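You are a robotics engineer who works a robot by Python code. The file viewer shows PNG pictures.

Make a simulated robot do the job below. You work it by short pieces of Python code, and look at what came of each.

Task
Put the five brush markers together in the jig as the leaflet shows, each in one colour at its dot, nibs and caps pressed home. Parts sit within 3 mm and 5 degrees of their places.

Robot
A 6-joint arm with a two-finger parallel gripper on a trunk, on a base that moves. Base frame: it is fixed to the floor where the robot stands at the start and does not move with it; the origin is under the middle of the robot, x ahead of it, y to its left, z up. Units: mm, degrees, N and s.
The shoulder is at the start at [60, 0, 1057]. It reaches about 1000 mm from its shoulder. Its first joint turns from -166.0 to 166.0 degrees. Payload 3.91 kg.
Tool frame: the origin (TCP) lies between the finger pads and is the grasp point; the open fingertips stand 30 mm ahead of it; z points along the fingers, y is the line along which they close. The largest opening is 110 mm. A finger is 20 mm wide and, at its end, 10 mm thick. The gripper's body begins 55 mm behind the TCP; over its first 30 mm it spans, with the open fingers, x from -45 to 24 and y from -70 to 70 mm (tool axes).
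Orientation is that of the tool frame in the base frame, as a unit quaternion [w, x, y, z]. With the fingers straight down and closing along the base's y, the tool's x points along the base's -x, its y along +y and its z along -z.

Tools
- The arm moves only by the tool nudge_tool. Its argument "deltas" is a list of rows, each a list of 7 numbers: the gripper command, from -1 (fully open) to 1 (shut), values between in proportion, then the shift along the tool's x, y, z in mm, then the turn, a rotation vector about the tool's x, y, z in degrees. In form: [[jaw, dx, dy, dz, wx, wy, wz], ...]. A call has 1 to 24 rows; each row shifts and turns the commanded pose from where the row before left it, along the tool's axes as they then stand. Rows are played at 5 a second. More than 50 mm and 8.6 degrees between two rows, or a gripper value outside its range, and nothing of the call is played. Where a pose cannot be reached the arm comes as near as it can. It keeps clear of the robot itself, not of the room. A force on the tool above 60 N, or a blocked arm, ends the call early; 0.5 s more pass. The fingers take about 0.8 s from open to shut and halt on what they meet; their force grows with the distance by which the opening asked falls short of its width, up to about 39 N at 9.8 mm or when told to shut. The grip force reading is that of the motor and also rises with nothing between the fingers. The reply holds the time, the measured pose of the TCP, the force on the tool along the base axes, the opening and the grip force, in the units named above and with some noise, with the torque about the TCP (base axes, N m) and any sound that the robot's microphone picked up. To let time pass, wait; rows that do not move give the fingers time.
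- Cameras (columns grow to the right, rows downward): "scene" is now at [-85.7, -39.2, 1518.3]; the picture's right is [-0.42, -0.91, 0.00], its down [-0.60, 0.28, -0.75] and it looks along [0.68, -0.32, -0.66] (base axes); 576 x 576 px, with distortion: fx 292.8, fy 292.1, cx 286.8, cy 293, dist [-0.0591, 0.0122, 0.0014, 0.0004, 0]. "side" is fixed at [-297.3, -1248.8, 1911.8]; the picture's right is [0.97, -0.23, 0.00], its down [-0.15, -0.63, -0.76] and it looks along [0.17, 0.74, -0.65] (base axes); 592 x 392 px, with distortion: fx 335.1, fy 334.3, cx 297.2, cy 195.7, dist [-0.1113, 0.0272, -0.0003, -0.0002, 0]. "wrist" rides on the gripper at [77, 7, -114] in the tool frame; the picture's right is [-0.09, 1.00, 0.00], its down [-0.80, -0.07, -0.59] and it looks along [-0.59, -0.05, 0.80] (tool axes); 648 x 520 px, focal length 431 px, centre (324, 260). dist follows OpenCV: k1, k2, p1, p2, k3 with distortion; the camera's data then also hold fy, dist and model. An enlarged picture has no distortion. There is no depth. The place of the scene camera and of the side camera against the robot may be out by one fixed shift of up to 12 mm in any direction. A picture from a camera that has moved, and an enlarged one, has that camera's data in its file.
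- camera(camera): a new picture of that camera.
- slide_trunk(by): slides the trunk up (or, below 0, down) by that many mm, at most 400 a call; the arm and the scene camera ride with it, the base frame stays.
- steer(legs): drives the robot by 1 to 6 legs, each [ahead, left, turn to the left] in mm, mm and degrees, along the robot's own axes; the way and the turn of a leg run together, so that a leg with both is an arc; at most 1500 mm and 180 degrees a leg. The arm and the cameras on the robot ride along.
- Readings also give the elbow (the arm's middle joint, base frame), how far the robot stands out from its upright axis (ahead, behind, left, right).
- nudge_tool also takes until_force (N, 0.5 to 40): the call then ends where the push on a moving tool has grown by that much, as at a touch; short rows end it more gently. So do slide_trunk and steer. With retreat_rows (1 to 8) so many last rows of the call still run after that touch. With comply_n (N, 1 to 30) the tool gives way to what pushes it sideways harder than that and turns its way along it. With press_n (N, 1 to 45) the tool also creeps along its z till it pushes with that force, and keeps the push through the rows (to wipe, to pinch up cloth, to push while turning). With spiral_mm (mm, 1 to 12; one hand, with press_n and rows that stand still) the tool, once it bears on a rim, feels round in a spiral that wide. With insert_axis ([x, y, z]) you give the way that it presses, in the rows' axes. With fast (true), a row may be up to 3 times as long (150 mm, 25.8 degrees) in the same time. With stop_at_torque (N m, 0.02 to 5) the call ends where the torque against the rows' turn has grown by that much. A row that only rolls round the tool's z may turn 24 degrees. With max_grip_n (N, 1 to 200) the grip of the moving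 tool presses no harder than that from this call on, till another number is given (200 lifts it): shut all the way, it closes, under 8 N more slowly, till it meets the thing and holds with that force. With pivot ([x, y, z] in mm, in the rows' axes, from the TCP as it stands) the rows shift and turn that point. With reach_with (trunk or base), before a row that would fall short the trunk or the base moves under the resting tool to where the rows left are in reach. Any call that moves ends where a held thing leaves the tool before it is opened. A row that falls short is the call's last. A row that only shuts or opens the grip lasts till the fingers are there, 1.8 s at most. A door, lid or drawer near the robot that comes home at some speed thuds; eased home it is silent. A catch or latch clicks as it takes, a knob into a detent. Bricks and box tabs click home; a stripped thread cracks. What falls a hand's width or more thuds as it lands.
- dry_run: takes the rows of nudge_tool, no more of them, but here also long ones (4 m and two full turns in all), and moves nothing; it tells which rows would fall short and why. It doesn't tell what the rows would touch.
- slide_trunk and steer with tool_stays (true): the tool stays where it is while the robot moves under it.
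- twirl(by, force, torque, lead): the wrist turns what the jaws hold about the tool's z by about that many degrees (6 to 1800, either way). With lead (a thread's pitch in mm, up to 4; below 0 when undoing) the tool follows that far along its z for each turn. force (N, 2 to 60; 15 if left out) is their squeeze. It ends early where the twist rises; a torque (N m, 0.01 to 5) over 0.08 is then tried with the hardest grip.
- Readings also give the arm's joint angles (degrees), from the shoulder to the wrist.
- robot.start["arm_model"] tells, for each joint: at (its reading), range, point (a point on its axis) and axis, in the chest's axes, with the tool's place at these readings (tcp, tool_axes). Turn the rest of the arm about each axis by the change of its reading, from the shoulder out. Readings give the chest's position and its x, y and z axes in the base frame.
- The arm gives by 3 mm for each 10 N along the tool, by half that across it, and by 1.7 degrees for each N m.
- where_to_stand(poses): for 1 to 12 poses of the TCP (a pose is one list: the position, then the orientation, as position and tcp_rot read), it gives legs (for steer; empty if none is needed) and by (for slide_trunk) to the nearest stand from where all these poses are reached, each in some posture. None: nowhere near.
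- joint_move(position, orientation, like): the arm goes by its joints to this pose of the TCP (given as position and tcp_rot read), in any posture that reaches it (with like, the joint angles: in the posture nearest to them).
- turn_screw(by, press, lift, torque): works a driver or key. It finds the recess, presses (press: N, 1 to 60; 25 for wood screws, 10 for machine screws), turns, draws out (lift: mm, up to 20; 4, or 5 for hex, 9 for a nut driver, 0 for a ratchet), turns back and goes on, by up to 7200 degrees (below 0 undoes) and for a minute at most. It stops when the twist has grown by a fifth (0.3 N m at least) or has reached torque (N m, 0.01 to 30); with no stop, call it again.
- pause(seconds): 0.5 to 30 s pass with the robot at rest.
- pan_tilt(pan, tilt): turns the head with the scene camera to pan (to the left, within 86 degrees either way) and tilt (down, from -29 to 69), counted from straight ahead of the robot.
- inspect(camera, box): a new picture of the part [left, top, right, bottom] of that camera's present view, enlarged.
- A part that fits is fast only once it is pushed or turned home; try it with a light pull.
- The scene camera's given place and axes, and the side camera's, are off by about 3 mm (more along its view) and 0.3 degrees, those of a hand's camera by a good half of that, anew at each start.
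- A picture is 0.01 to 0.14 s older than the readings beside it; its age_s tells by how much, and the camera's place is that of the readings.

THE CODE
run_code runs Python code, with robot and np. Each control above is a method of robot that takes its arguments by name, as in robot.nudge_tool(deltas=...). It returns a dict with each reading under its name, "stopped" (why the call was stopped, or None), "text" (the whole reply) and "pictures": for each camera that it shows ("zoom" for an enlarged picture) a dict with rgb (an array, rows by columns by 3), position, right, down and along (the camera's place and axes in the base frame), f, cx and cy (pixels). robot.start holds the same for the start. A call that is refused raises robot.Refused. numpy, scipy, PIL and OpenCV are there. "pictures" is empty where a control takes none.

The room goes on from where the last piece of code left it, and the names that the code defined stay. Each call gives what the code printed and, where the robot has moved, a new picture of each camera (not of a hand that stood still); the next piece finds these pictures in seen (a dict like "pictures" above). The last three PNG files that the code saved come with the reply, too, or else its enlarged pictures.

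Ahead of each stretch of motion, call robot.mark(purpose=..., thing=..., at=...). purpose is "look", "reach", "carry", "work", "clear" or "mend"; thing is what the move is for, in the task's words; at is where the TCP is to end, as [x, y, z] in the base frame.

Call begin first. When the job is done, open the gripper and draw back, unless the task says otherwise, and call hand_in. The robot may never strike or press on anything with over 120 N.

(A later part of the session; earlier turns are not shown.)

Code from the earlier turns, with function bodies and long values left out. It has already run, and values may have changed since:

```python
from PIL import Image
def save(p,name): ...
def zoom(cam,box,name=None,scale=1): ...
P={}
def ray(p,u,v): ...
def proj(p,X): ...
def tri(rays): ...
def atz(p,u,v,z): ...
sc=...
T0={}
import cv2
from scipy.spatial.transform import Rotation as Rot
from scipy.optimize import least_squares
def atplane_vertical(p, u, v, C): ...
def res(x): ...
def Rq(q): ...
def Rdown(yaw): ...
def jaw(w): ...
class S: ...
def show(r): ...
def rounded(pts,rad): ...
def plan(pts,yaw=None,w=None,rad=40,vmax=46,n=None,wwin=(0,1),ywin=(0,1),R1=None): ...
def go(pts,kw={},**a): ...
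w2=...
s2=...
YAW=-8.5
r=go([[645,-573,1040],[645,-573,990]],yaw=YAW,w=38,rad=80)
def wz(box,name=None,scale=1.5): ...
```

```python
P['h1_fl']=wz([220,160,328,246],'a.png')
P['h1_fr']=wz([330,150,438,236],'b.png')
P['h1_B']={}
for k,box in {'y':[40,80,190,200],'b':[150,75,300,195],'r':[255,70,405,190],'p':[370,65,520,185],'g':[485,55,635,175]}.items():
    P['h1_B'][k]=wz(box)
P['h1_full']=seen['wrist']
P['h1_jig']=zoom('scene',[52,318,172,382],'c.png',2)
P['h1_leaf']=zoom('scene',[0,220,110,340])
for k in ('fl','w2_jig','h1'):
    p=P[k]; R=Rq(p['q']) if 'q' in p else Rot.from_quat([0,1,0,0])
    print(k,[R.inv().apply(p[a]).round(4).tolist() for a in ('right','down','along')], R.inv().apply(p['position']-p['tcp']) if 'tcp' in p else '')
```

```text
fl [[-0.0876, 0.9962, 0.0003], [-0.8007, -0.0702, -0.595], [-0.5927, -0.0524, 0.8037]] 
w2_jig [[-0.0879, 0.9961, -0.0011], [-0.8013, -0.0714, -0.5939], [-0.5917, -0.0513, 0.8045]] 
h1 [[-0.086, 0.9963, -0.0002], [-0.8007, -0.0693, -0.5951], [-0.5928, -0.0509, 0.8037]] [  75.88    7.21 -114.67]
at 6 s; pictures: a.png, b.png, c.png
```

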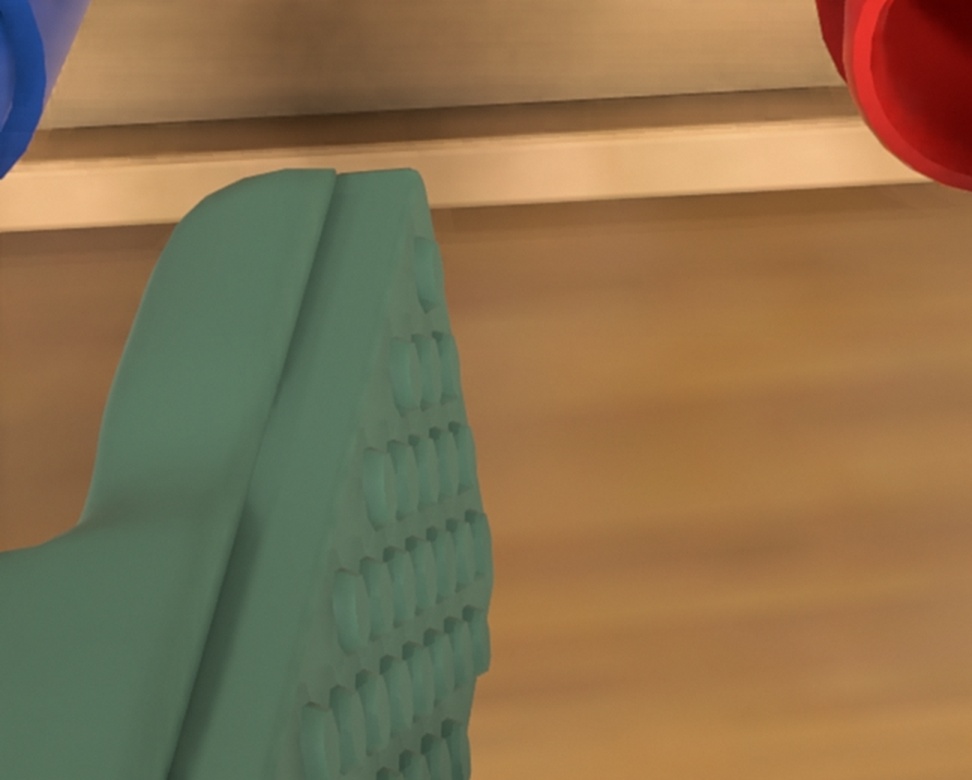

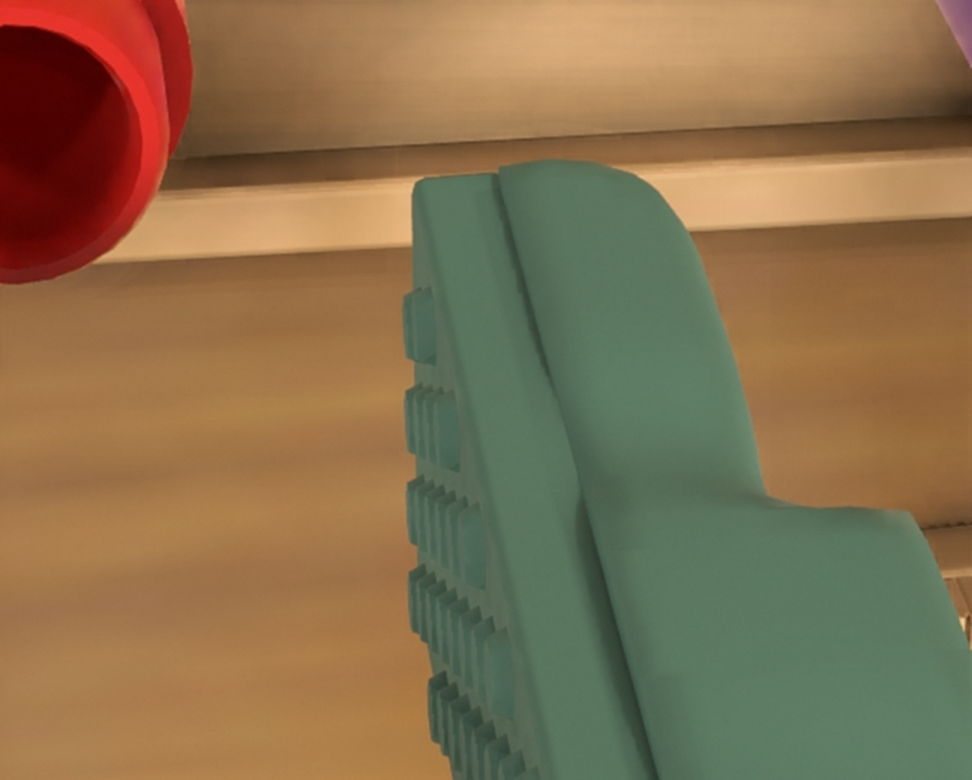

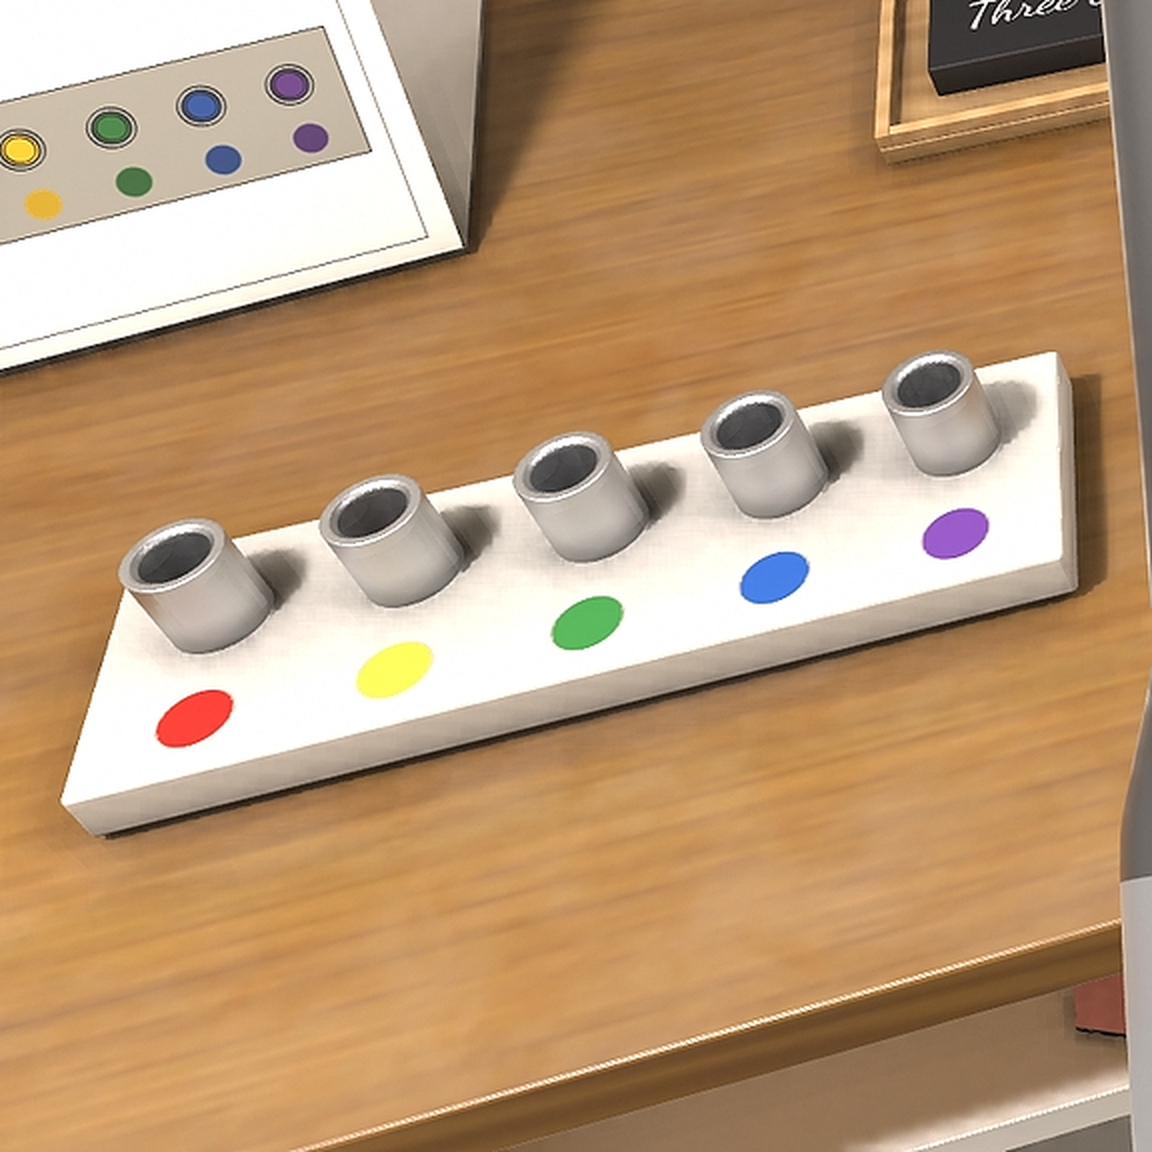

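```python
A0=np.array([[-0.0872,0.9962,-0.0003],[-0.8009,-0.0703,-0.5947],[-0.5924,-0.0515,0.8040]])
u,_,vt=np.linalg.svd(A0);A0=u@vt
def toolcam(p,c,A):
    q=dict(p); q['position']=np.array(c);q['right'],q['down'],q['along']=A; return q
obs=[('fl',(450,147),(1,-1,110.1)),('fl',(578,548),(-1,-1,110.1)),('fr',(342,152),(1,1,110.1)),('fr',(285,585),(-1,1,110.1)),('h1_fl',(421,168),(1,-1,37.9)),('h1_fr',(413,179),(1,1,37.9))]
def res(x):
    out=[]; A=A0@Rot.from_rotvec(x[5:8],degrees=True).as_matrix()
    for k,uv,(sx,sy,w) in obs:
        out+=list((proj(toolcam(P[k],x[:3],A),[sx*x[3],sy*(w/2+x[4]),30])*1.5-np.array(uv))/2)
    return out+list(x[5:8]/0.2)
s=least_squares(res,[77,7,-114,10,0.5,0,0,0]);print(s.x,np.round(s.fun,1))
CC=s.x[:3].copy(); CA=A0@Rot.from_rotvec(s.x[5:8],degrees=True).as_matrix()
from scipy.ndimage import map_coordinates, gaussian_filter
# solids of revolution: prof = list of (z,r) outer; hole=(z0,r) open at top; pose=(base point, axis)
def frame(ax):
    ax=ax/np.linalg.norm(ax); a=np.cross(ax,[0,1,0]); a/=np.linalg.norm(a); return a,np.cross(ax,a),ax
def inside(o,X,m=0.06):
    d=X-o['c']; ax=o['ax']/np.linalg.norm(o['ax']); z=d@ax; r=np.sqrt(np.maximum(0,(d*d).sum(-1)-z*z))
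    pr=np.array(o['prof']); ins=(z>pr[0,0]+m)&(z<pr[-1,0]-m)&(r<np.interp(z,pr[:,0],pr[:,1])-m)
    if o.get('hole'): ins&=~(r<o['hole']+m)
    return ins
def feat_pts(o,f,cam,t):
    a,b,ax=frame(o['ax'])
    if f[0]=='c':
        th=t*2*np.pi; return o['c']+ax*f[1]+f[2]*(np.outer(np.cos(th),a)+np.outer(np.sin(th),b))
    _,z0,r0,z1,r1,sg=f
    d=cam-o['c']; dz=d@ax; dp=d-dz*ax; D=np.linalg.norm(dp); e1=dp/D; e2=np.cross(ax,e1)
    k=(r1-r0)/(z1-z0); cs=np.clip((r0+k*(dz-z0))/D,-1,1); n=cs*e1+sg*np.sqrt(1-cs*cs)*e2
    z=z0+(z1-z0)*t; r=r0+(r1-r0)*t
    return o['c']+np.outer(z,ax)+np.outer(r,n)
def visible(X,cam,objs,occ=None):
    d=cam-X; d/=np.linalg.norm(d,axis=1)[:,None]; s=np.r_[np.arange(0.3,12,0.3),np.arange(12,150,1.0)]
    Y=X[:,None,:]+d[:,None,:]*s[None,:,None]; v=np.ones(len(X),bool)
    for o in objs: v&=~inside(o,Y).any(1)
    if occ is not None: v&=~occ(Y).any(1)
    return v
def finger_occ(w):
    def f(Y):
        x,y,z=Y[...,0],np.abs(Y[...,1]),Y[...,2]
        return ((np.abs(x)<11.5)&(y>w/2-1.0)&(y<w/2+17)&(z<31)&(z>-60))|((z<-52)&(x<26)&(x>-45)&(z>-100))
    return f
def prep(p):
    if 'lab' not in p:
        im=p['rgb'].astype(np.float32)/255; lab=cv2.cvtColor(im,cv2.COLOR_RGB2Lab); p['lab']=[gaussian_filter(lab[...,i],0.8) for i in range(3)]
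    return p['lab']
def fit(views,model,x0,prior=None,wins=(14,8,4,3),occ=None,draw=None,scale=2,verbose=True,minE=1.2,npts=72):
    # model(x)-> list of objects, each with 'feats'
    x=np.array(x0,float); x00=x.copy()
    for win in wins:
        M=[]; objs=model(x)
        for vi,p in enumerate(views):
            lab=prep(p); H,W=lab[0].shape; cam=np.array(p['position'],float); wn=max(2,win*p.get('wk',1))
            for oi,o in enumerate(objs):
                for fi,f in enumerate(o['feats']):
                    t=(np.arange(npts)+.5)/npts if f[0]=='c' else np.linspace(.04,.96,max(4,min(30,int(abs(f[3]-f[1])/1.2))))
                    X=feat_pts(o,f,cam,t); U=proj(p,X); U2=proj(p,feat_pts(o,f,cam,t+1e-3)); Tn=U2-U; Tn/=np.linalg.norm(Tn,axis=1)[:,None]+1e-12; N=np.c_[-Tn[:,1],Tn[:,0]]
                    ok=visible(X,cam,objs,p.get('occ',occ))&(U[:,0]>wn+2)&(U[:,0]<W-wn-2)&(U[:,1]>wn+2)&(U[:,1]<H-wn-2)
                    if not ok.any(): continue
                    t,U,N=t[ok],U[ok],N[ok]; s=np.arange(-wn-1,wn+1.01,.25); Q=U[:,None,:]+N[:,None,:]*s[None,:,None]-0.5
                    g=0
                    for ch,wt in zip(lab,(1,1,1)):
                        v=map_coordinates(ch,[Q[...,1],Q[...,0]],order=1); g=g+(wt*(v[:,8:]-v[:,:-8])/2)**2
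                    g=np.sqrt(g); ss=s[4:-4]; gw=g*np.exp(-.5*(ss/wn)**2); j=gw.argmax(1); E=g[np.arange(len(j)),j]
                    off=np.zeros(len(j))
                    for i in range(len(j)):
                        lo,hi=max(0,j[i]-6),min(len(ss),j[i]+7); ww=np.maximum(0,g[i,lo:hi]-.6*g[i,lo:hi].max()); off[i]=(ww*ss[lo:hi]).sum()/max(ww.sum(),1e-9)
                    k=(E>minE)&(j>0)&(j<len(ss)-1)
                    if k.any(): M.append((vi,oi,fi,t[k],U[k]+N[k]*off[k,None],N[k],np.minimum(1,E[k]/5)))
        def rs(x,pri=True):
            objs=model(x); out=[]
            for vi,oi,fi,t,U,N,w in M:
                p=views[vi];o=objs[oi]; out.append(((proj(p,feat_pts(o,o['feats'][fi],np.array(p['position'],float),t))-U)*N).sum(1)*w)
            if pri and prior is not None: out.append((x-x00)/np.array(prior,float))
            return np.concatenate(out)
        s=least_squares(rs,x,loss='cauchy',f_scale=max(.5,win/6)); x=s.x
    e=rs(x,False)
    if verbose: print('  fit',x.round(2),'n',len(e),'med',np.median(np.abs(e)).round(2),'inl',(np.abs(e)<1).mean().round(2))
    if draw:
        objs=model(x); ims=[]
        for vi,p in enumerate(views):
            im=cv2.resize(p['rgb'],None,fx=scale,fy=scale,interpolation=cv2.INTER_CUBIC); cam=np.array(p['position'],float)
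            for o in objs:
                for f in o['feats']:
                    X=feat_pts(o,f,cam,np.linspace(0,1,60 if f[0]=='c' else 20)); U=proj(p,X)[visible(X,cam,objs,p.get('occ',occ))]*scale-.5
                    for u_ in U: cv2.circle(im,(int(u_[0]*16),int(u_[1]*16)),16,(0,255,255),-1,cv2.LINE_AA,4)
            ims.append(im)
        h=max(i.shape[0] for i in ims); Image.fromarray(np.hstack([np.pad(i,((0,h-i.shape[0]),(0,0),(0,0))) for i in ims])).save(draw)
    return x
def sides(z0,r0,z1,r1): return [('l',z0,r0,z1,r1,1),('l',z0,r0,z1,r1,-1)]
D=dict(BL=86.5,BR=8.9,BN=8,BNR=7.35,BH=6.1)
def barrel(top,ax,D=D,vis=66,bottom=False):
    ax=np.array(ax,float);ax/=np.linalg.norm(ax); L=D['BL']; zn=L-D['BN']
    ft=[('c',L,D['BH']),('c',L,D['BNR']),('c',zn,D['BR'])]+sides(L-vis,D['BR'],zn,D['BR'])
    return dict(c=np.array(top)-ax*L,ax=ax,prof=[(0,D['BR']),(zn,D['BR']),(zn+.01,D['BNR']),(L,D['BNR'])],hole=D['BH'],feats=ft)
def tc(p): return toolcam(p,CC,CA)
# initial guess of the five barrel tops in the tool frame
vs={k:tc(v) for k,v in P['h1_B'].items()}
full=tc(P['h1_full'])
g={k:atz(full,*uv,57) for k,uv in dict(y=(72,180),b=(200,173),r=(330,166),p=(464,159),g=(600,152)).items()}
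print(g)
for k in 'ybrpg':
    x=fit([vs[k]],lambda x:[barrel([x[0],x[1],57],[x[2],x[3],-1],dict(D,BR=x[4],BN=x[5],BNR=x[6],BH=x[7]))],[*g[k][:2],0,0,8.9,8,7.35,6.1],prior=[9,9,.1,.1,1,1,1,1],wins=(8,5,3,3),draw={'y':'a.png','r':'b.png','g':'c.png'}.get(k),scale=1.5)
    print(k,np.degrees(x[2:4]))
```

```text
[  76.82    7.05 -113.73    9.76    0.84   -0.09   -0.08    0.08] [-1.1 -0.2  1.   0.2  0.1  0.2 -0.3 -0.6  0.1 -0.2  0.2  0.5 -0.4 -0.4  0.4]
{'y': array([   3.55, -109.09,   57.  ]), 'b': array([  2.04, -52.96,  57.  ]), 'r': array([ 0.49,  2.8 , 57.  ]), 'p': array([-1.16, 59.06, 57.  ]), 'g': array([ -2.86, 114.95,  57.  ])}
  fit [   3.32 -109.04   -0.     -0.      9.01    8.01    7.04    6.16] n 247 med 0.13 inl 0.96
y [-0.12 -0.02]
  fit [  1.81 -52.8   -0.01  -0.     8.97   8.02   7.05   6.16] n 255 med 0.17 inl 0.95
b [-0.44 -0.09]
  fit [ 0.31  3.33 -0.01  0.    8.95  7.97  7.03  6.14] n 248 med 0.15 inl 0.95
r [-0.52  0.21]
  fit [-1.17 59.32 -0.01  0.01  8.95  7.97  7.03  6.14] n 253 med 0.14 inl 0.97
p [-0.45  0.52]
  fit [ -2.66 115.15  -0.     0.01   8.93   8.02   7.     6.13] n 252 med 0.16 inl 0.96
g [-0.2   0.51]
at 6 s; pictures: a.png, b.png, c.png
```

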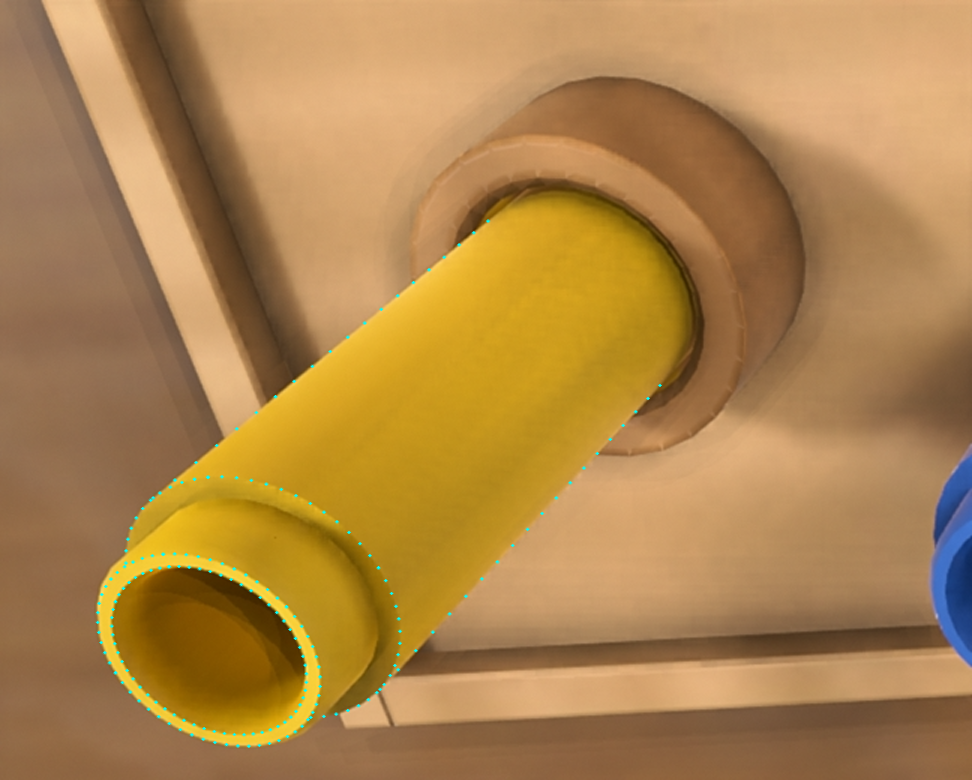

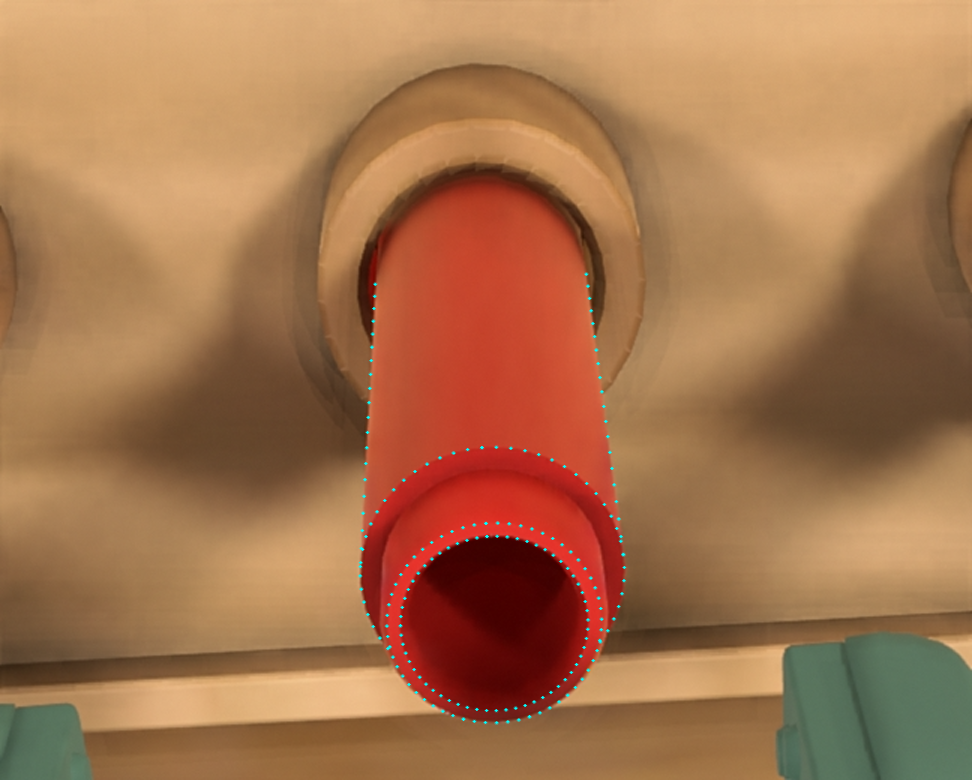

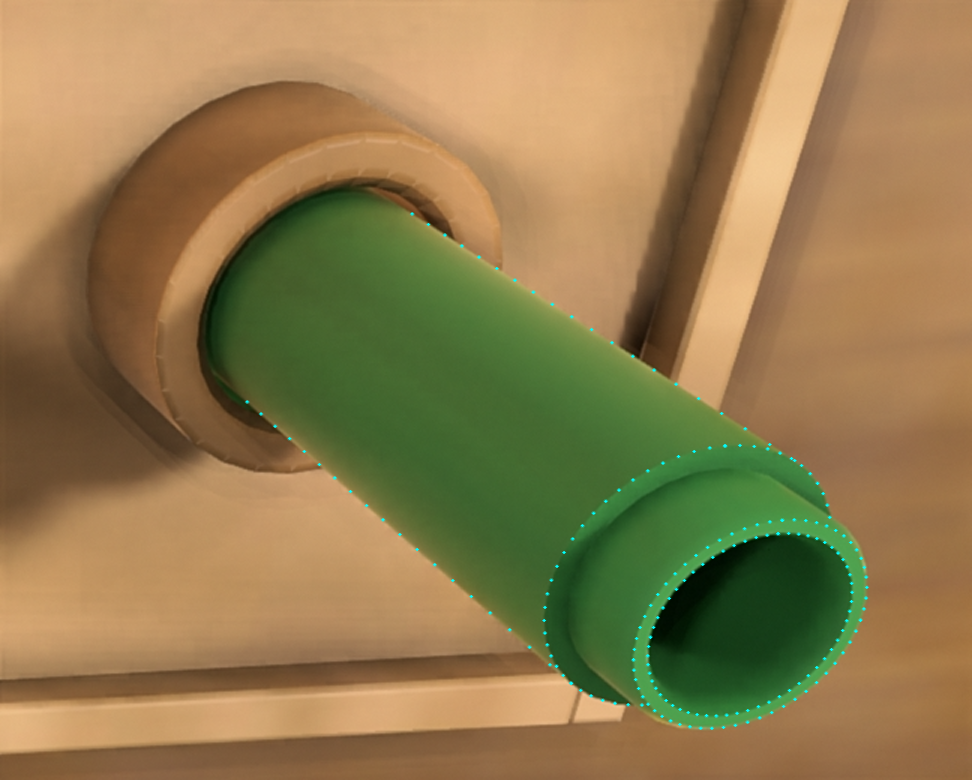

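```python
D.update(BR=8.97,BN=8.0,BNR=7.04,BH=6.15)
def sync(): S.pos=np.array(S.last['position'],float)
def tw(x): return S.pos+S.R.apply(np.array(x,float))
sync()
MAP={}
for k,xy in dict(y=(3.32,-109.04),b=(1.81,-52.8),r=(.31,3.33),p=(-1.17,59.32),g=(-2.66,115.15)).items(): MAP['B'+k]=tw([*xy,57]); print(k,MAP['B'+k],MAP['B'+k]-T0['B'+k])
def grasp(top_t,depth,force,w_close=0):
    # top_t: part top in the tool frame; depth: how far the fingertips go below that top
    end=tw([top_t[0],top_t[1],top_t[2]+depth-30]); mid=tw([top_t[0],top_t[1],max(2,min(top_t[2]-34,12))])
    rows,p,R,j=plan([mid,end],rad=8,vmax=22)
    rows+=[[j,0,0,0,0,0,0],[1.0,0,0,0,0,0,0]]
    r=robot.nudge_tool(deltas=rows,max_grip_n=force); S.pos=p; S.jaw=1.0
    return show(r)
robot.mark(purpose='reach',thing='red barrel',at=tw([.31,3.33,63]).round(1).tolist())
r=grasp([.31,3.33,57],36,15)
print(S.pos)
P['g1']=wz([240,100,410,310],'a.png')
```

```text
y [ 625.5  -684.35  933.4 ] [-10.35   0.47  -1.17]
b [ 635.31 -628.95  933.4 ] [-11.16   0.88  -0.32]
r [ 645.09 -573.66  933.4 ] [-11.29   1.07  -0.3 ]
p [ 654.83 -518.5   933.4 ] [-11.88   0.78   0.03]
g [ 664.55 -463.51  933.4 ] [-11.73   0.48  -0.  ]
t 9.4 pos [644.4, -572.1, 928.6] rot [ 0.11  0.23 -8.38] F [-0.9, -1.4, 1.1] T [-0.1, 0.05, 0.01] w 17.7 gf 13.4 stop None
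    ['mean force: [-0.06, -0.43, 0.07]', "joints allow a turn about the tool's z of: [180.0, -160.0]"]
[ 645.09 -573.66  927.4 ]
at 9 s; pictures: scene, wrist, side, a.png
```

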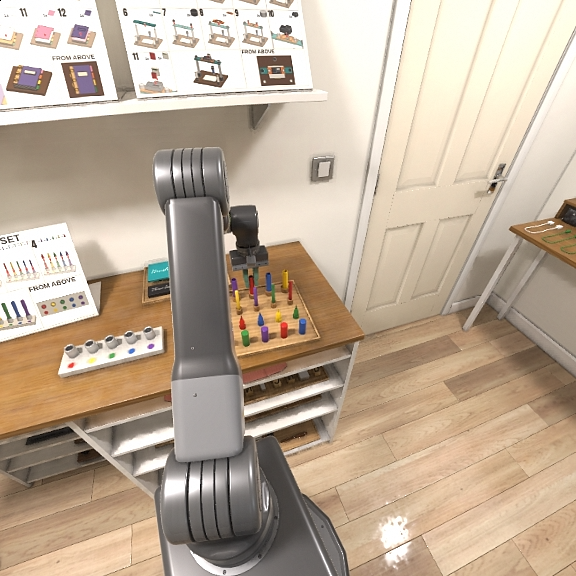

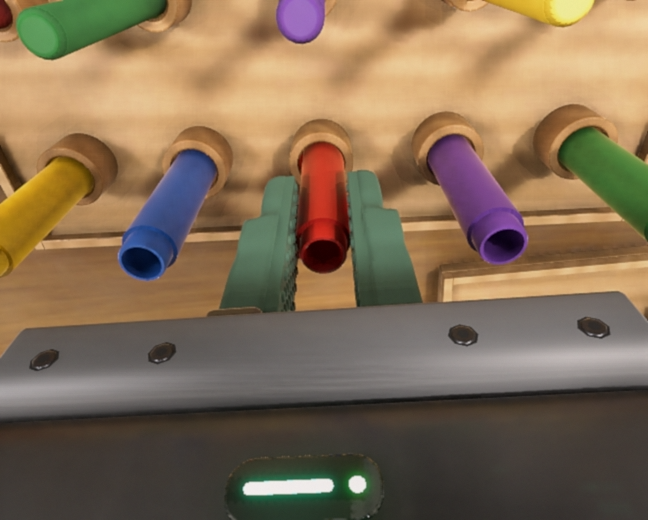

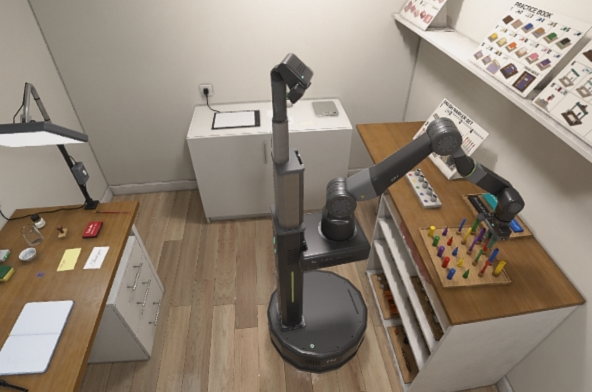

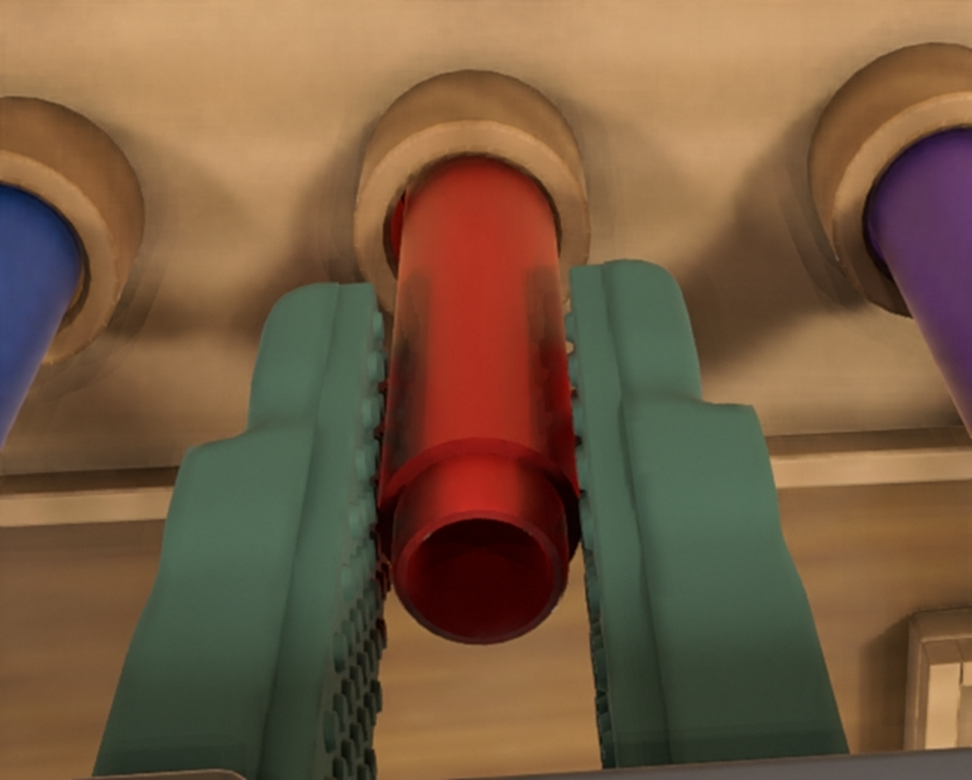

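```python
pr=wz([260,110,390,290]);pb=wz([100,115,260,290]);pp=wz([400,100,560,275])
for k,p,y in (('b',pb,-56.1),('r',pr,0),('p',pp,56)):
    x=fit([tc(p)],lambda x:[barrel(x[:3],[x[3],x[4],-1])],[-y*0.027,y,-6,0,0],prior=[9,9,9,.1,.1],wins=(14,8,4,3),occ=finger_occ(17.7),draw={'b':'a.png','r':'b.png','p':'c.png'}.get(k),scale=1.3)
    print(k,np.degrees(x[3:5]))
print(Rq(S.last['tcp_rot']).inv().apply(pr['position']-pr['tcp']),pr['position'],P['h1']['position'],pr['position']-P['h1']['position'])
```

```text
fit [  0.94 -57.11  -5.55  -0.    -0.  ] n 244 med 0.13 inl 0.97
b [-0.05 -0.08]
  fit [-1.12  0.02 -5.6  -0.02  0.  ] n 176 med 0.2 inl 0.94
r [-0.88  0.2 ]
  fit [-2.17 55.07 -5.39 -0.    0.  ] n 241 med 0.17 inl 0.95
p [-0.15  0.27]
[  74.89    8.55 -115.28] [ 572.  -553.  1044.2] [ 570.9 -558.9 1105.1] [  1.1   5.9 -60.9]
at 9 s; pictures: a.png, b.png, c.png
```

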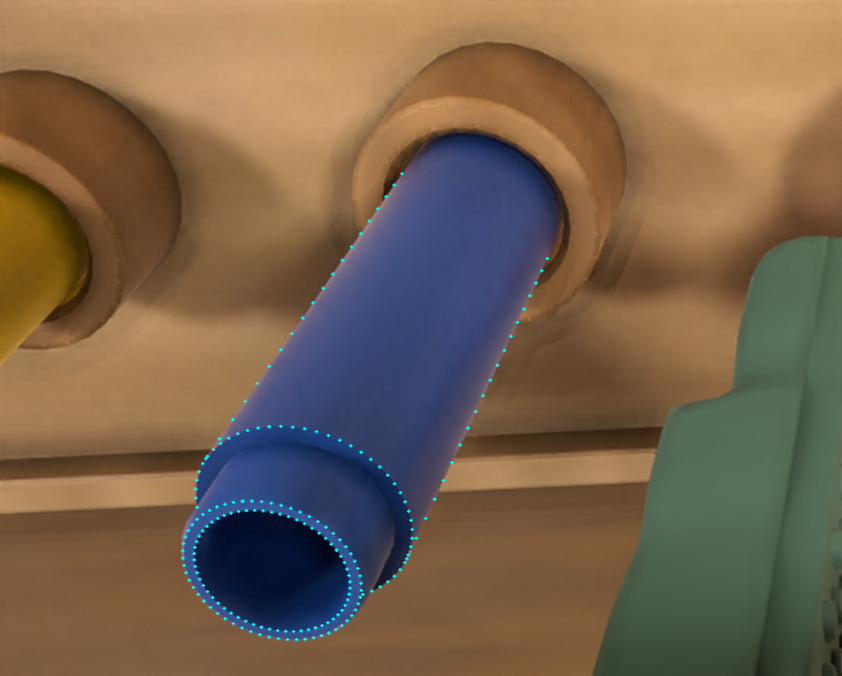

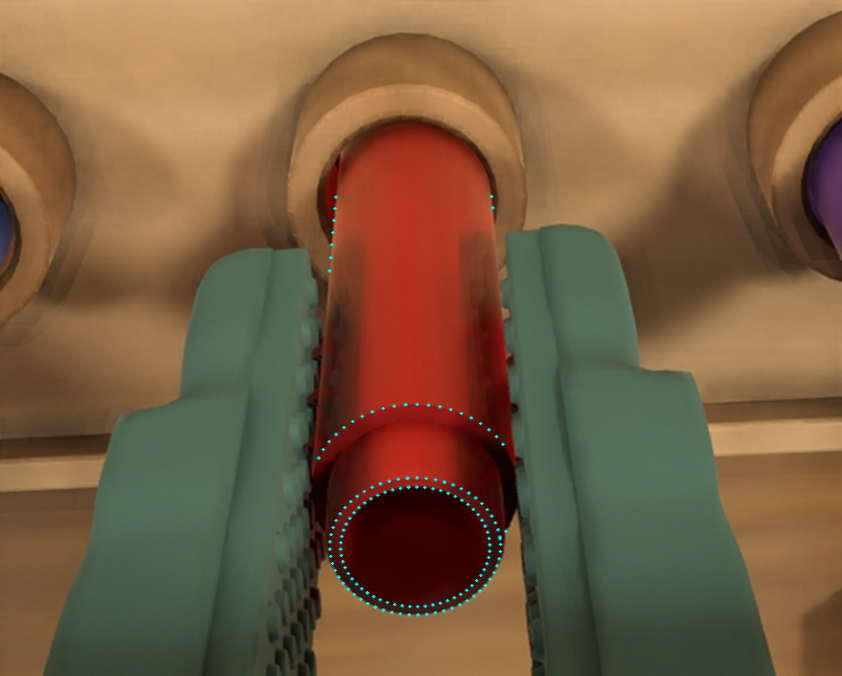

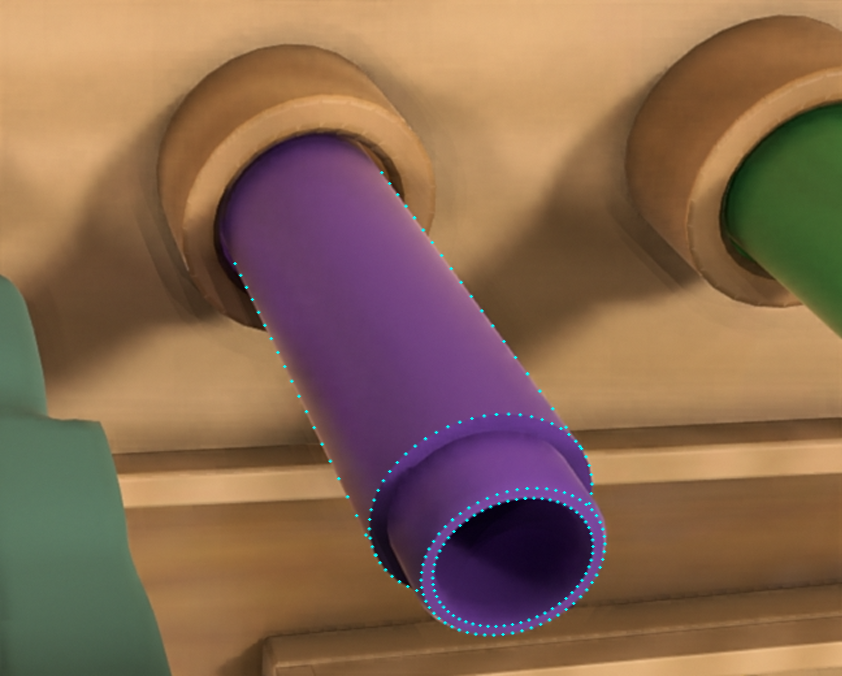

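```python
HELD=dict(top=np.array([-1.12,0.02,-5.6]))
sync()
SOCK={k:np.array([608.3,-133.2,890])+i*np.array([6.33,52.1,0]) for k,i in dict(r=2,y=1,g=0,b=-1,p=-2).items()}
def carry(tgt,ztop,rad=(60,55),**a):
    p=S.pos
    return go([[p[0],p[1],ztop],[tgt[0],tgt[1],ztop],tgt],rad=list(rad),**a)
tgt=SOCK['r']+[0,0,81+12]
robot.mark(purpose='carry',thing='red barrel',at=tgt.round(1).tolist())
r=carry(tgt,1050)
P['s1']=wz([240,70,410,290],'a.png',2)
P['s1b']=wz([270,85,378,171],'b.png',2)
P['s1s']=zoom('side',[398,140,448,190],'c.png',2)
```

```text
t 14.0 pos [621.6, -27.3, 981.7] rot [-0.11  0.11 -8.38] F [0.4, -0.1, 0.1] T [0.02, -0.01, -0.03] w 17.7 gf 14.2 stop None
    ["joints allow a turn about the tool's z of: [130.0, -210.0]"]
at 14 s; pictures: scene, wrist, side, a.png, b.png, c.png
```

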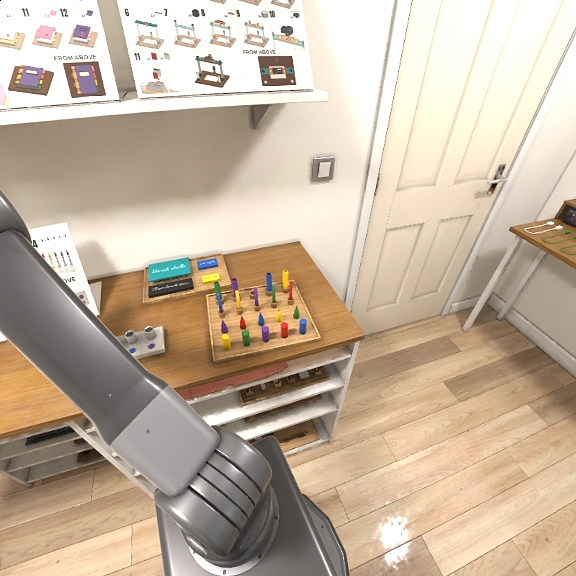

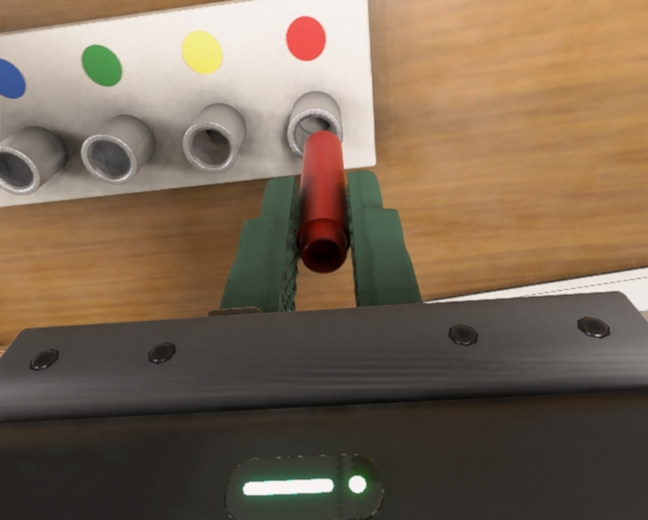

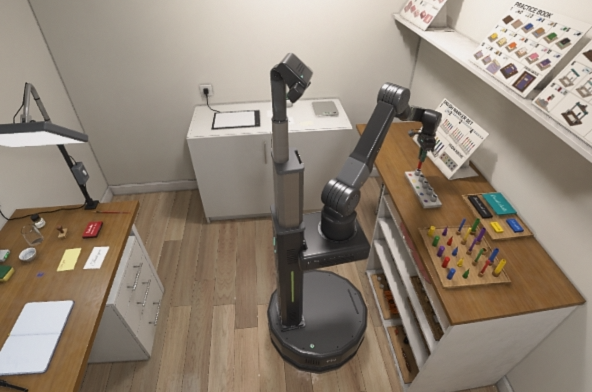

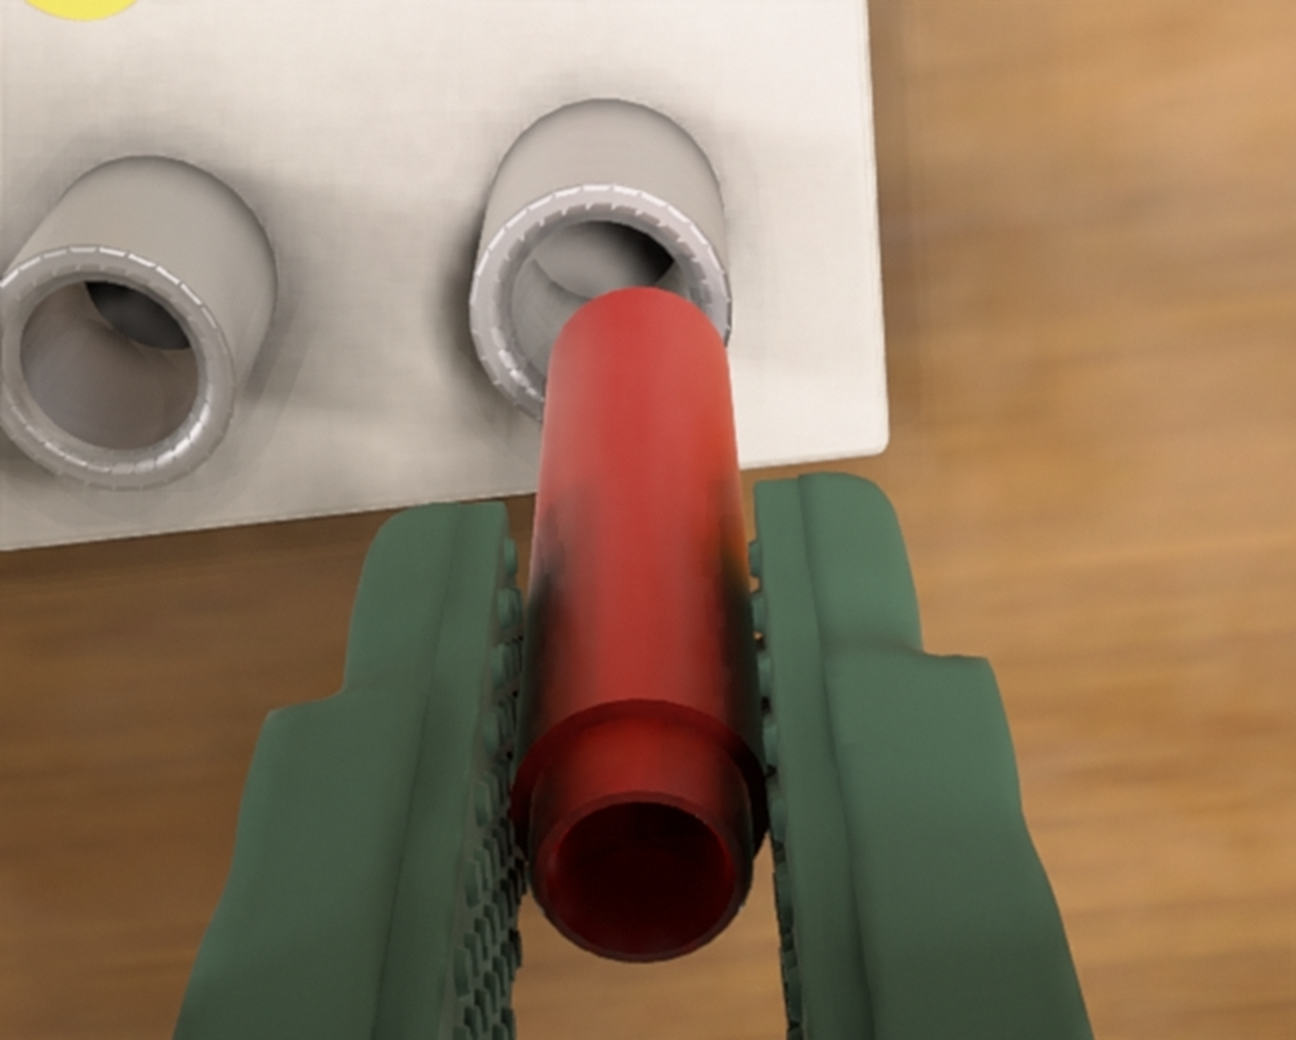

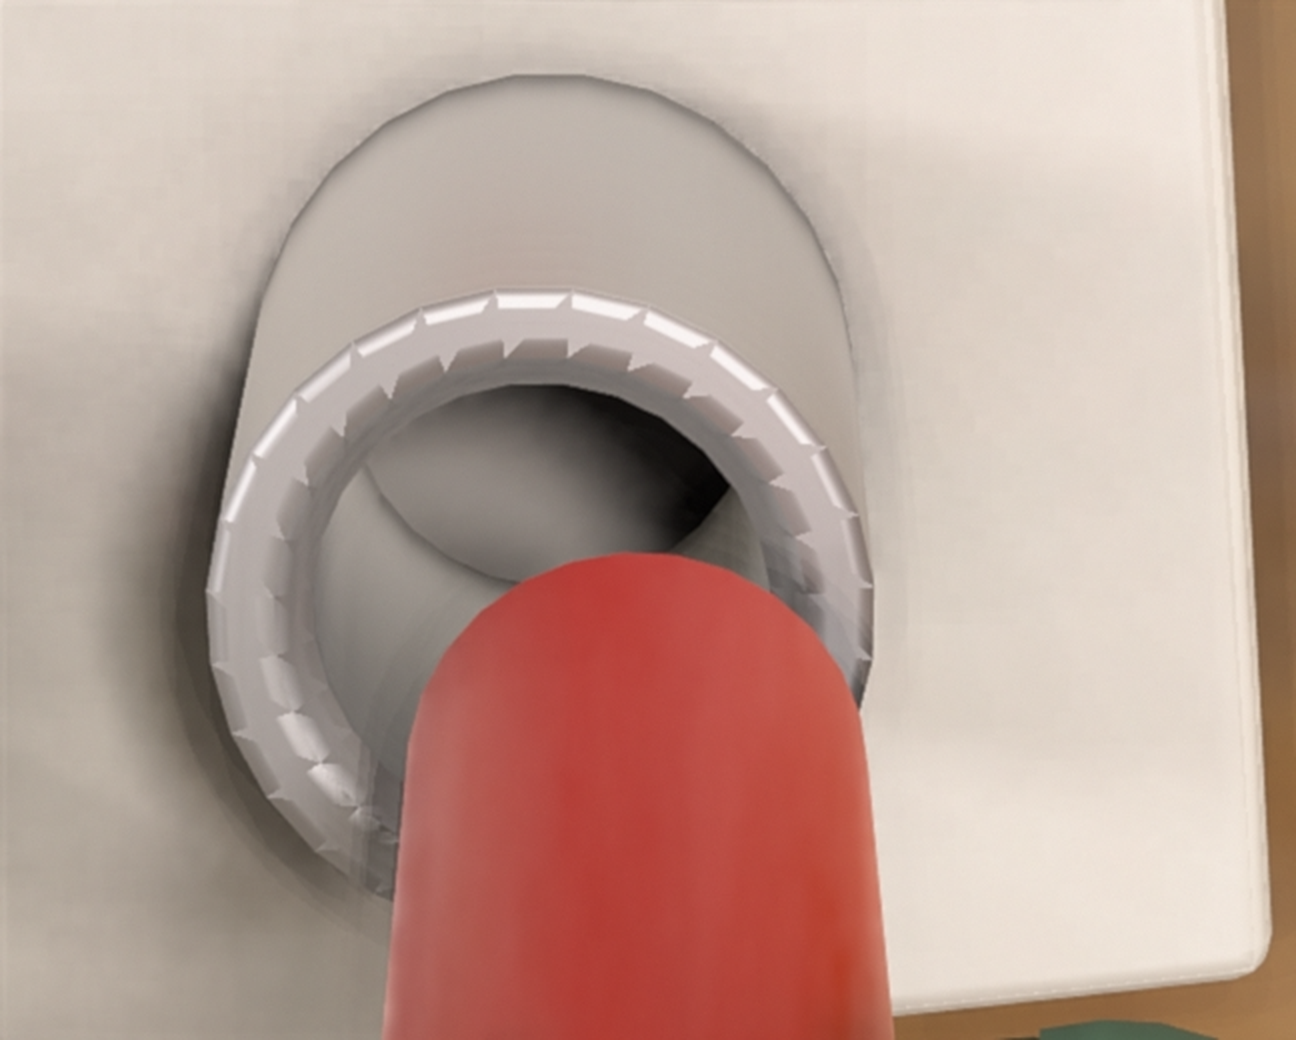

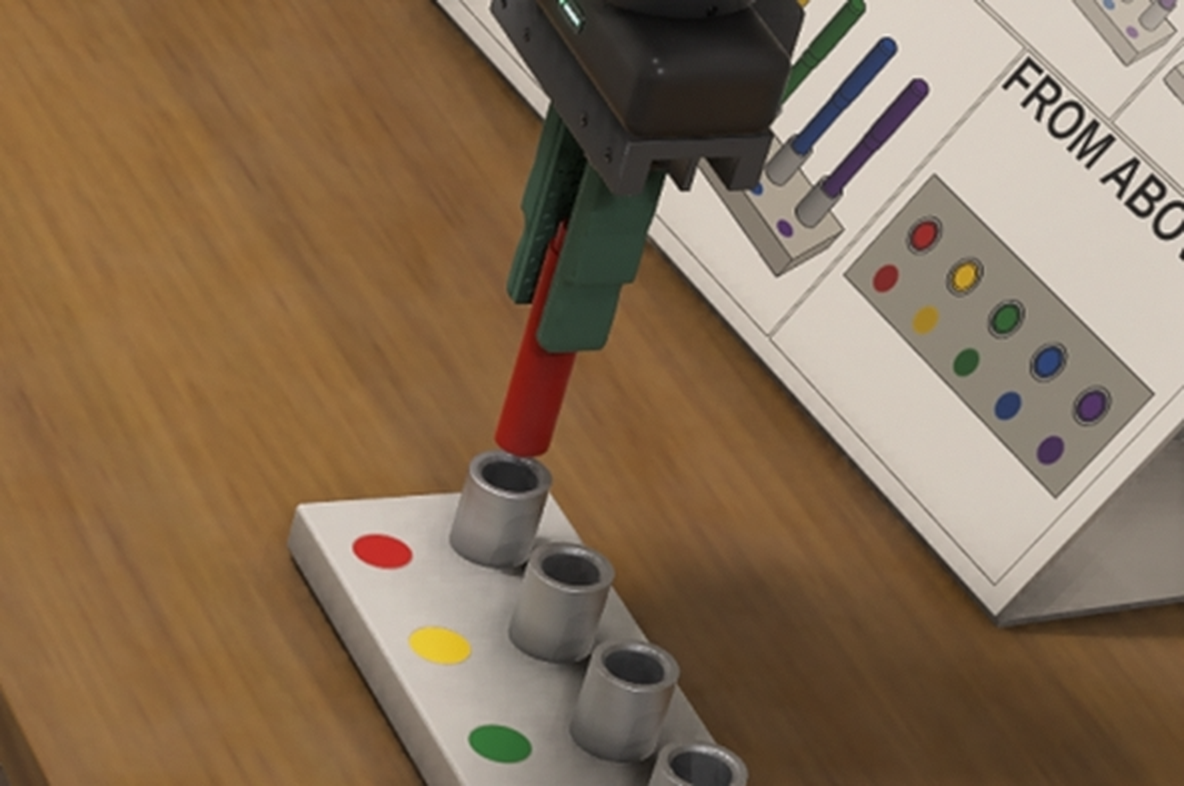

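```python
import inspect as _i
def fit(views,model,x0,prior=None,wins=(14,8,4,3),occ=None,draw=None,scale=2,verbose=True,minE=1.2,npts=72):
    x=np.array(x0,float); x00=x.copy()
    def V(vi,x):
        p=views[vi]
        if 'sh' in p:
            prep(p); q=dict(p); i=p['sh']; q['position']=p['position']+p['right']*x[i]+p['down']*x[i+1]; return q
        return p
    for win in wins:
        M=[]; objs=model(x)
        for vi in range(len(views)):
            p=V(vi,x); lab=prep(p); H,W=lab[0].shape; cam=np.array(p['position'],float); wn=max(2,win*p.get('wk',1))
            for oi,o in enumerate(objs):
                for fi,f in enumerate(o['feats']):
                    t=(np.arange(npts)+.5)/npts if f[0]=='c' else np.linspace(.04,.96,max(4,min(30,int(abs(f[3]-f[1])/1.2))))
                    X=feat_pts(o,f,cam,t); U=proj(p,X); U2=proj(p,feat_pts(o,f,cam,t+1e-3)); Tn=U2-U; Tn/=np.linalg.norm(Tn,axis=1)[:,None]+1e-12; N=np.c_[-Tn[:,1],Tn[:,0]]
                    ok=(U[:,0]>wn+2)&(U[:,0]<W-wn-2)&(U[:,1]>wn+2)&(U[:,1]<H-wn-2)
                    if not ok.any(): continue
                    ok&=visible(X,cam,objs,p.get('occ',occ))
                    if not ok.any(): continue
                    t,U,N=t[ok],U[ok],N[ok]; s=np.arange(-wn-1,wn+1.01,.25); Q=U[:,None,:]+N[:,None,:]*s[None,:,None]-0.5
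                    g=0
                    for ch in lab:
                        v=map_coordinates(ch,[Q[...,1],Q[...,0]],order=1); g=g+((v[:,8:]-v[:,:-8])/2)**2
                    g=np.sqrt(g); ss=s[4:-4]; gw=g*np.exp(-.5*(ss/wn)**2); j=gw.argmax(1); E=g[np.arange(len(j)),j]
                    off=np.zeros(len(j))
                    for i in range(len(j)):
                        lo,hi=max(0,j[i]-6),min(len(ss),j[i]+7); ww=np.maximum(0,g[i,lo:hi]-.6*g[i,lo:hi].max()); off[i]=(ww*ss[lo:hi]).sum()/max(ww.sum(),1e-9)
                    k=(E>minE)&(j>0)&(j<len(ss)-1)
                    if k.any(): M.append((vi,oi,fi,t[k],U[k]+N[k]*off[k,None],N[k],np.minimum(1,E[k]/5)))
        def rs(x,pri=True):
            objs=model(x); out=[]; vv=[V(i,x) for i in range(len(views))]
            for vi,oi,fi,t,U,N,w in M:
                p=vv[vi];o=objs[oi]; out.append(((proj(p,feat_pts(o,o['feats'][fi],np.array(p['position'],float),t))-U)*N).sum(1)*w)
            if pri and prior is not None: out.append((x-x00)/np.array(prior,float))
            return np.concatenate(out)
        fs=max(.5,win/6); nd=len(rs(x,False))
        def loss(z):
            rho=np.vstack([np.log1p(z),1/(1+z),-1/(1+z)**2]); rho[0,nd:]=z[nd:]; rho[1,nd:]=1; rho[2,nd:]=0; return rho
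        s=least_squares(rs,x,loss=loss,f_scale=fs,x_scale='jac',max_nfev=25); x=s.x
    e=rs(x,False); fit.q=(len(e),np.median(np.abs(e)),(np.abs(e)<1).mean())
    if verbose: print('  fit',x.round(2),'n',len(e),'med',np.median(np.abs(e)).round(2),'inl',(np.abs(e)<1).mean().round(2))
    if draw:
        objs=model(x); ims=[]
        for vi in range(len(views)):
            p=V(vi,x)
            im=cv2.resize(p['rgb'],None,fx=scale,fy=scale,interpolation=cv2.INTER_CUBIC); cam=np.array(p['position'],float)
            for o in objs:
                for f in o['feats']:
                    X=feat_pts(o,f,cam,np.linspace(0,1,60 if f[0]=='c' else 20)); U=proj(p,X)[visible(X,cam,objs,p.get('occ',occ))]*scale-.5
                    for u_ in U:
                        if abs(u_).max()<5000: cv2.circle(im,(int(u_[0]*16),int(u_[1]*16)),13,(0,255,255),-1,cv2.LINE_AA,4)
            ims.append(im)
        h=max(i.shape[0] for i in ims); Image.fromarray(np.hstack([np.pad(i,((0,h-i.shape[0]),(0,0),(0,0))) for i in ims])).save(draw)
    return x
D.update(SR=13.4,SH=30.,SI=9.5,SC=2.)
def socket(top,ax,D=D):
    ax=np.array(ax,float);ax/=np.linalg.norm(ax); H=D['SH']
    return dict(c=np.array(top)-ax*H,ax=ax,prof=[(0,D['SR']),(H,D['SR'])],hole=D['SI']+.3,feats=[('c',0,D['SR']),('c',H,D['SR']),('c',H-D['SC'],D['SI'])]+sides(0,D['SR'],H,D['SR']))
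def sock_hole_fix(o): return o
def barrelH(top,ax,D=D):
    o=barrel(top,ax,D,vis=D['BL']); o['feats']=o['feats']+[('c',0,D['BR'])]; return o
def tofix(p):
    # a fixed camera's picture, put into the tool frame (given place, up to a shift)
    R=S.R.inv(); q=dict(p); q.pop('lab',None); q['position']=R.apply(p['position']+np.array([-11.5,.7,0])-np.array(S.last['position']))
    for a in ('right','down','along'): q[a]=R.apply(p[a])
    return q
P['s1w']=wz([60,80,360,200])
full=tc(seen['wrist'])
g=[atz(full,*uv,92) for uv in ((316,136),(210,147),(109,159))]; print(g)
def m(x):
    d=dict(D,SR=x[4],SH=x[5],SI=x[6],SC=x[7]); u=52.4*np.array([-np.sin(x[3]),-np.cos(x[3]),0])
    return [socket(x[:3]+i*u,[0,0,-1],d) for i in range(3)]+[dict(barrelH(HELD['top'],[0,0,-1]),feats=[])]
xs=fit([tc(P['s1w']),tc(P['s1b'])],m,[*g[0],-.03,13.4,30,9.5,2],prior=[9,9,9,.1,2,5,2,2],wins=(8,5,3,3),occ=finger_occ(17.7),draw='a.png',scale=1.4)
```

```text
[array([ 1.1 , -3.67, 92.  ]), array([  0.01, -56.73,  92.  ]), array([  -1.84, -109.21,   92.  ])]
  fit [ 0.33 -4.2  92.29 -0.02 13.69 31.23  9.43  2.17] n 456 med 0.38 inl 0.78
at 14 s; pictures: a.png
```

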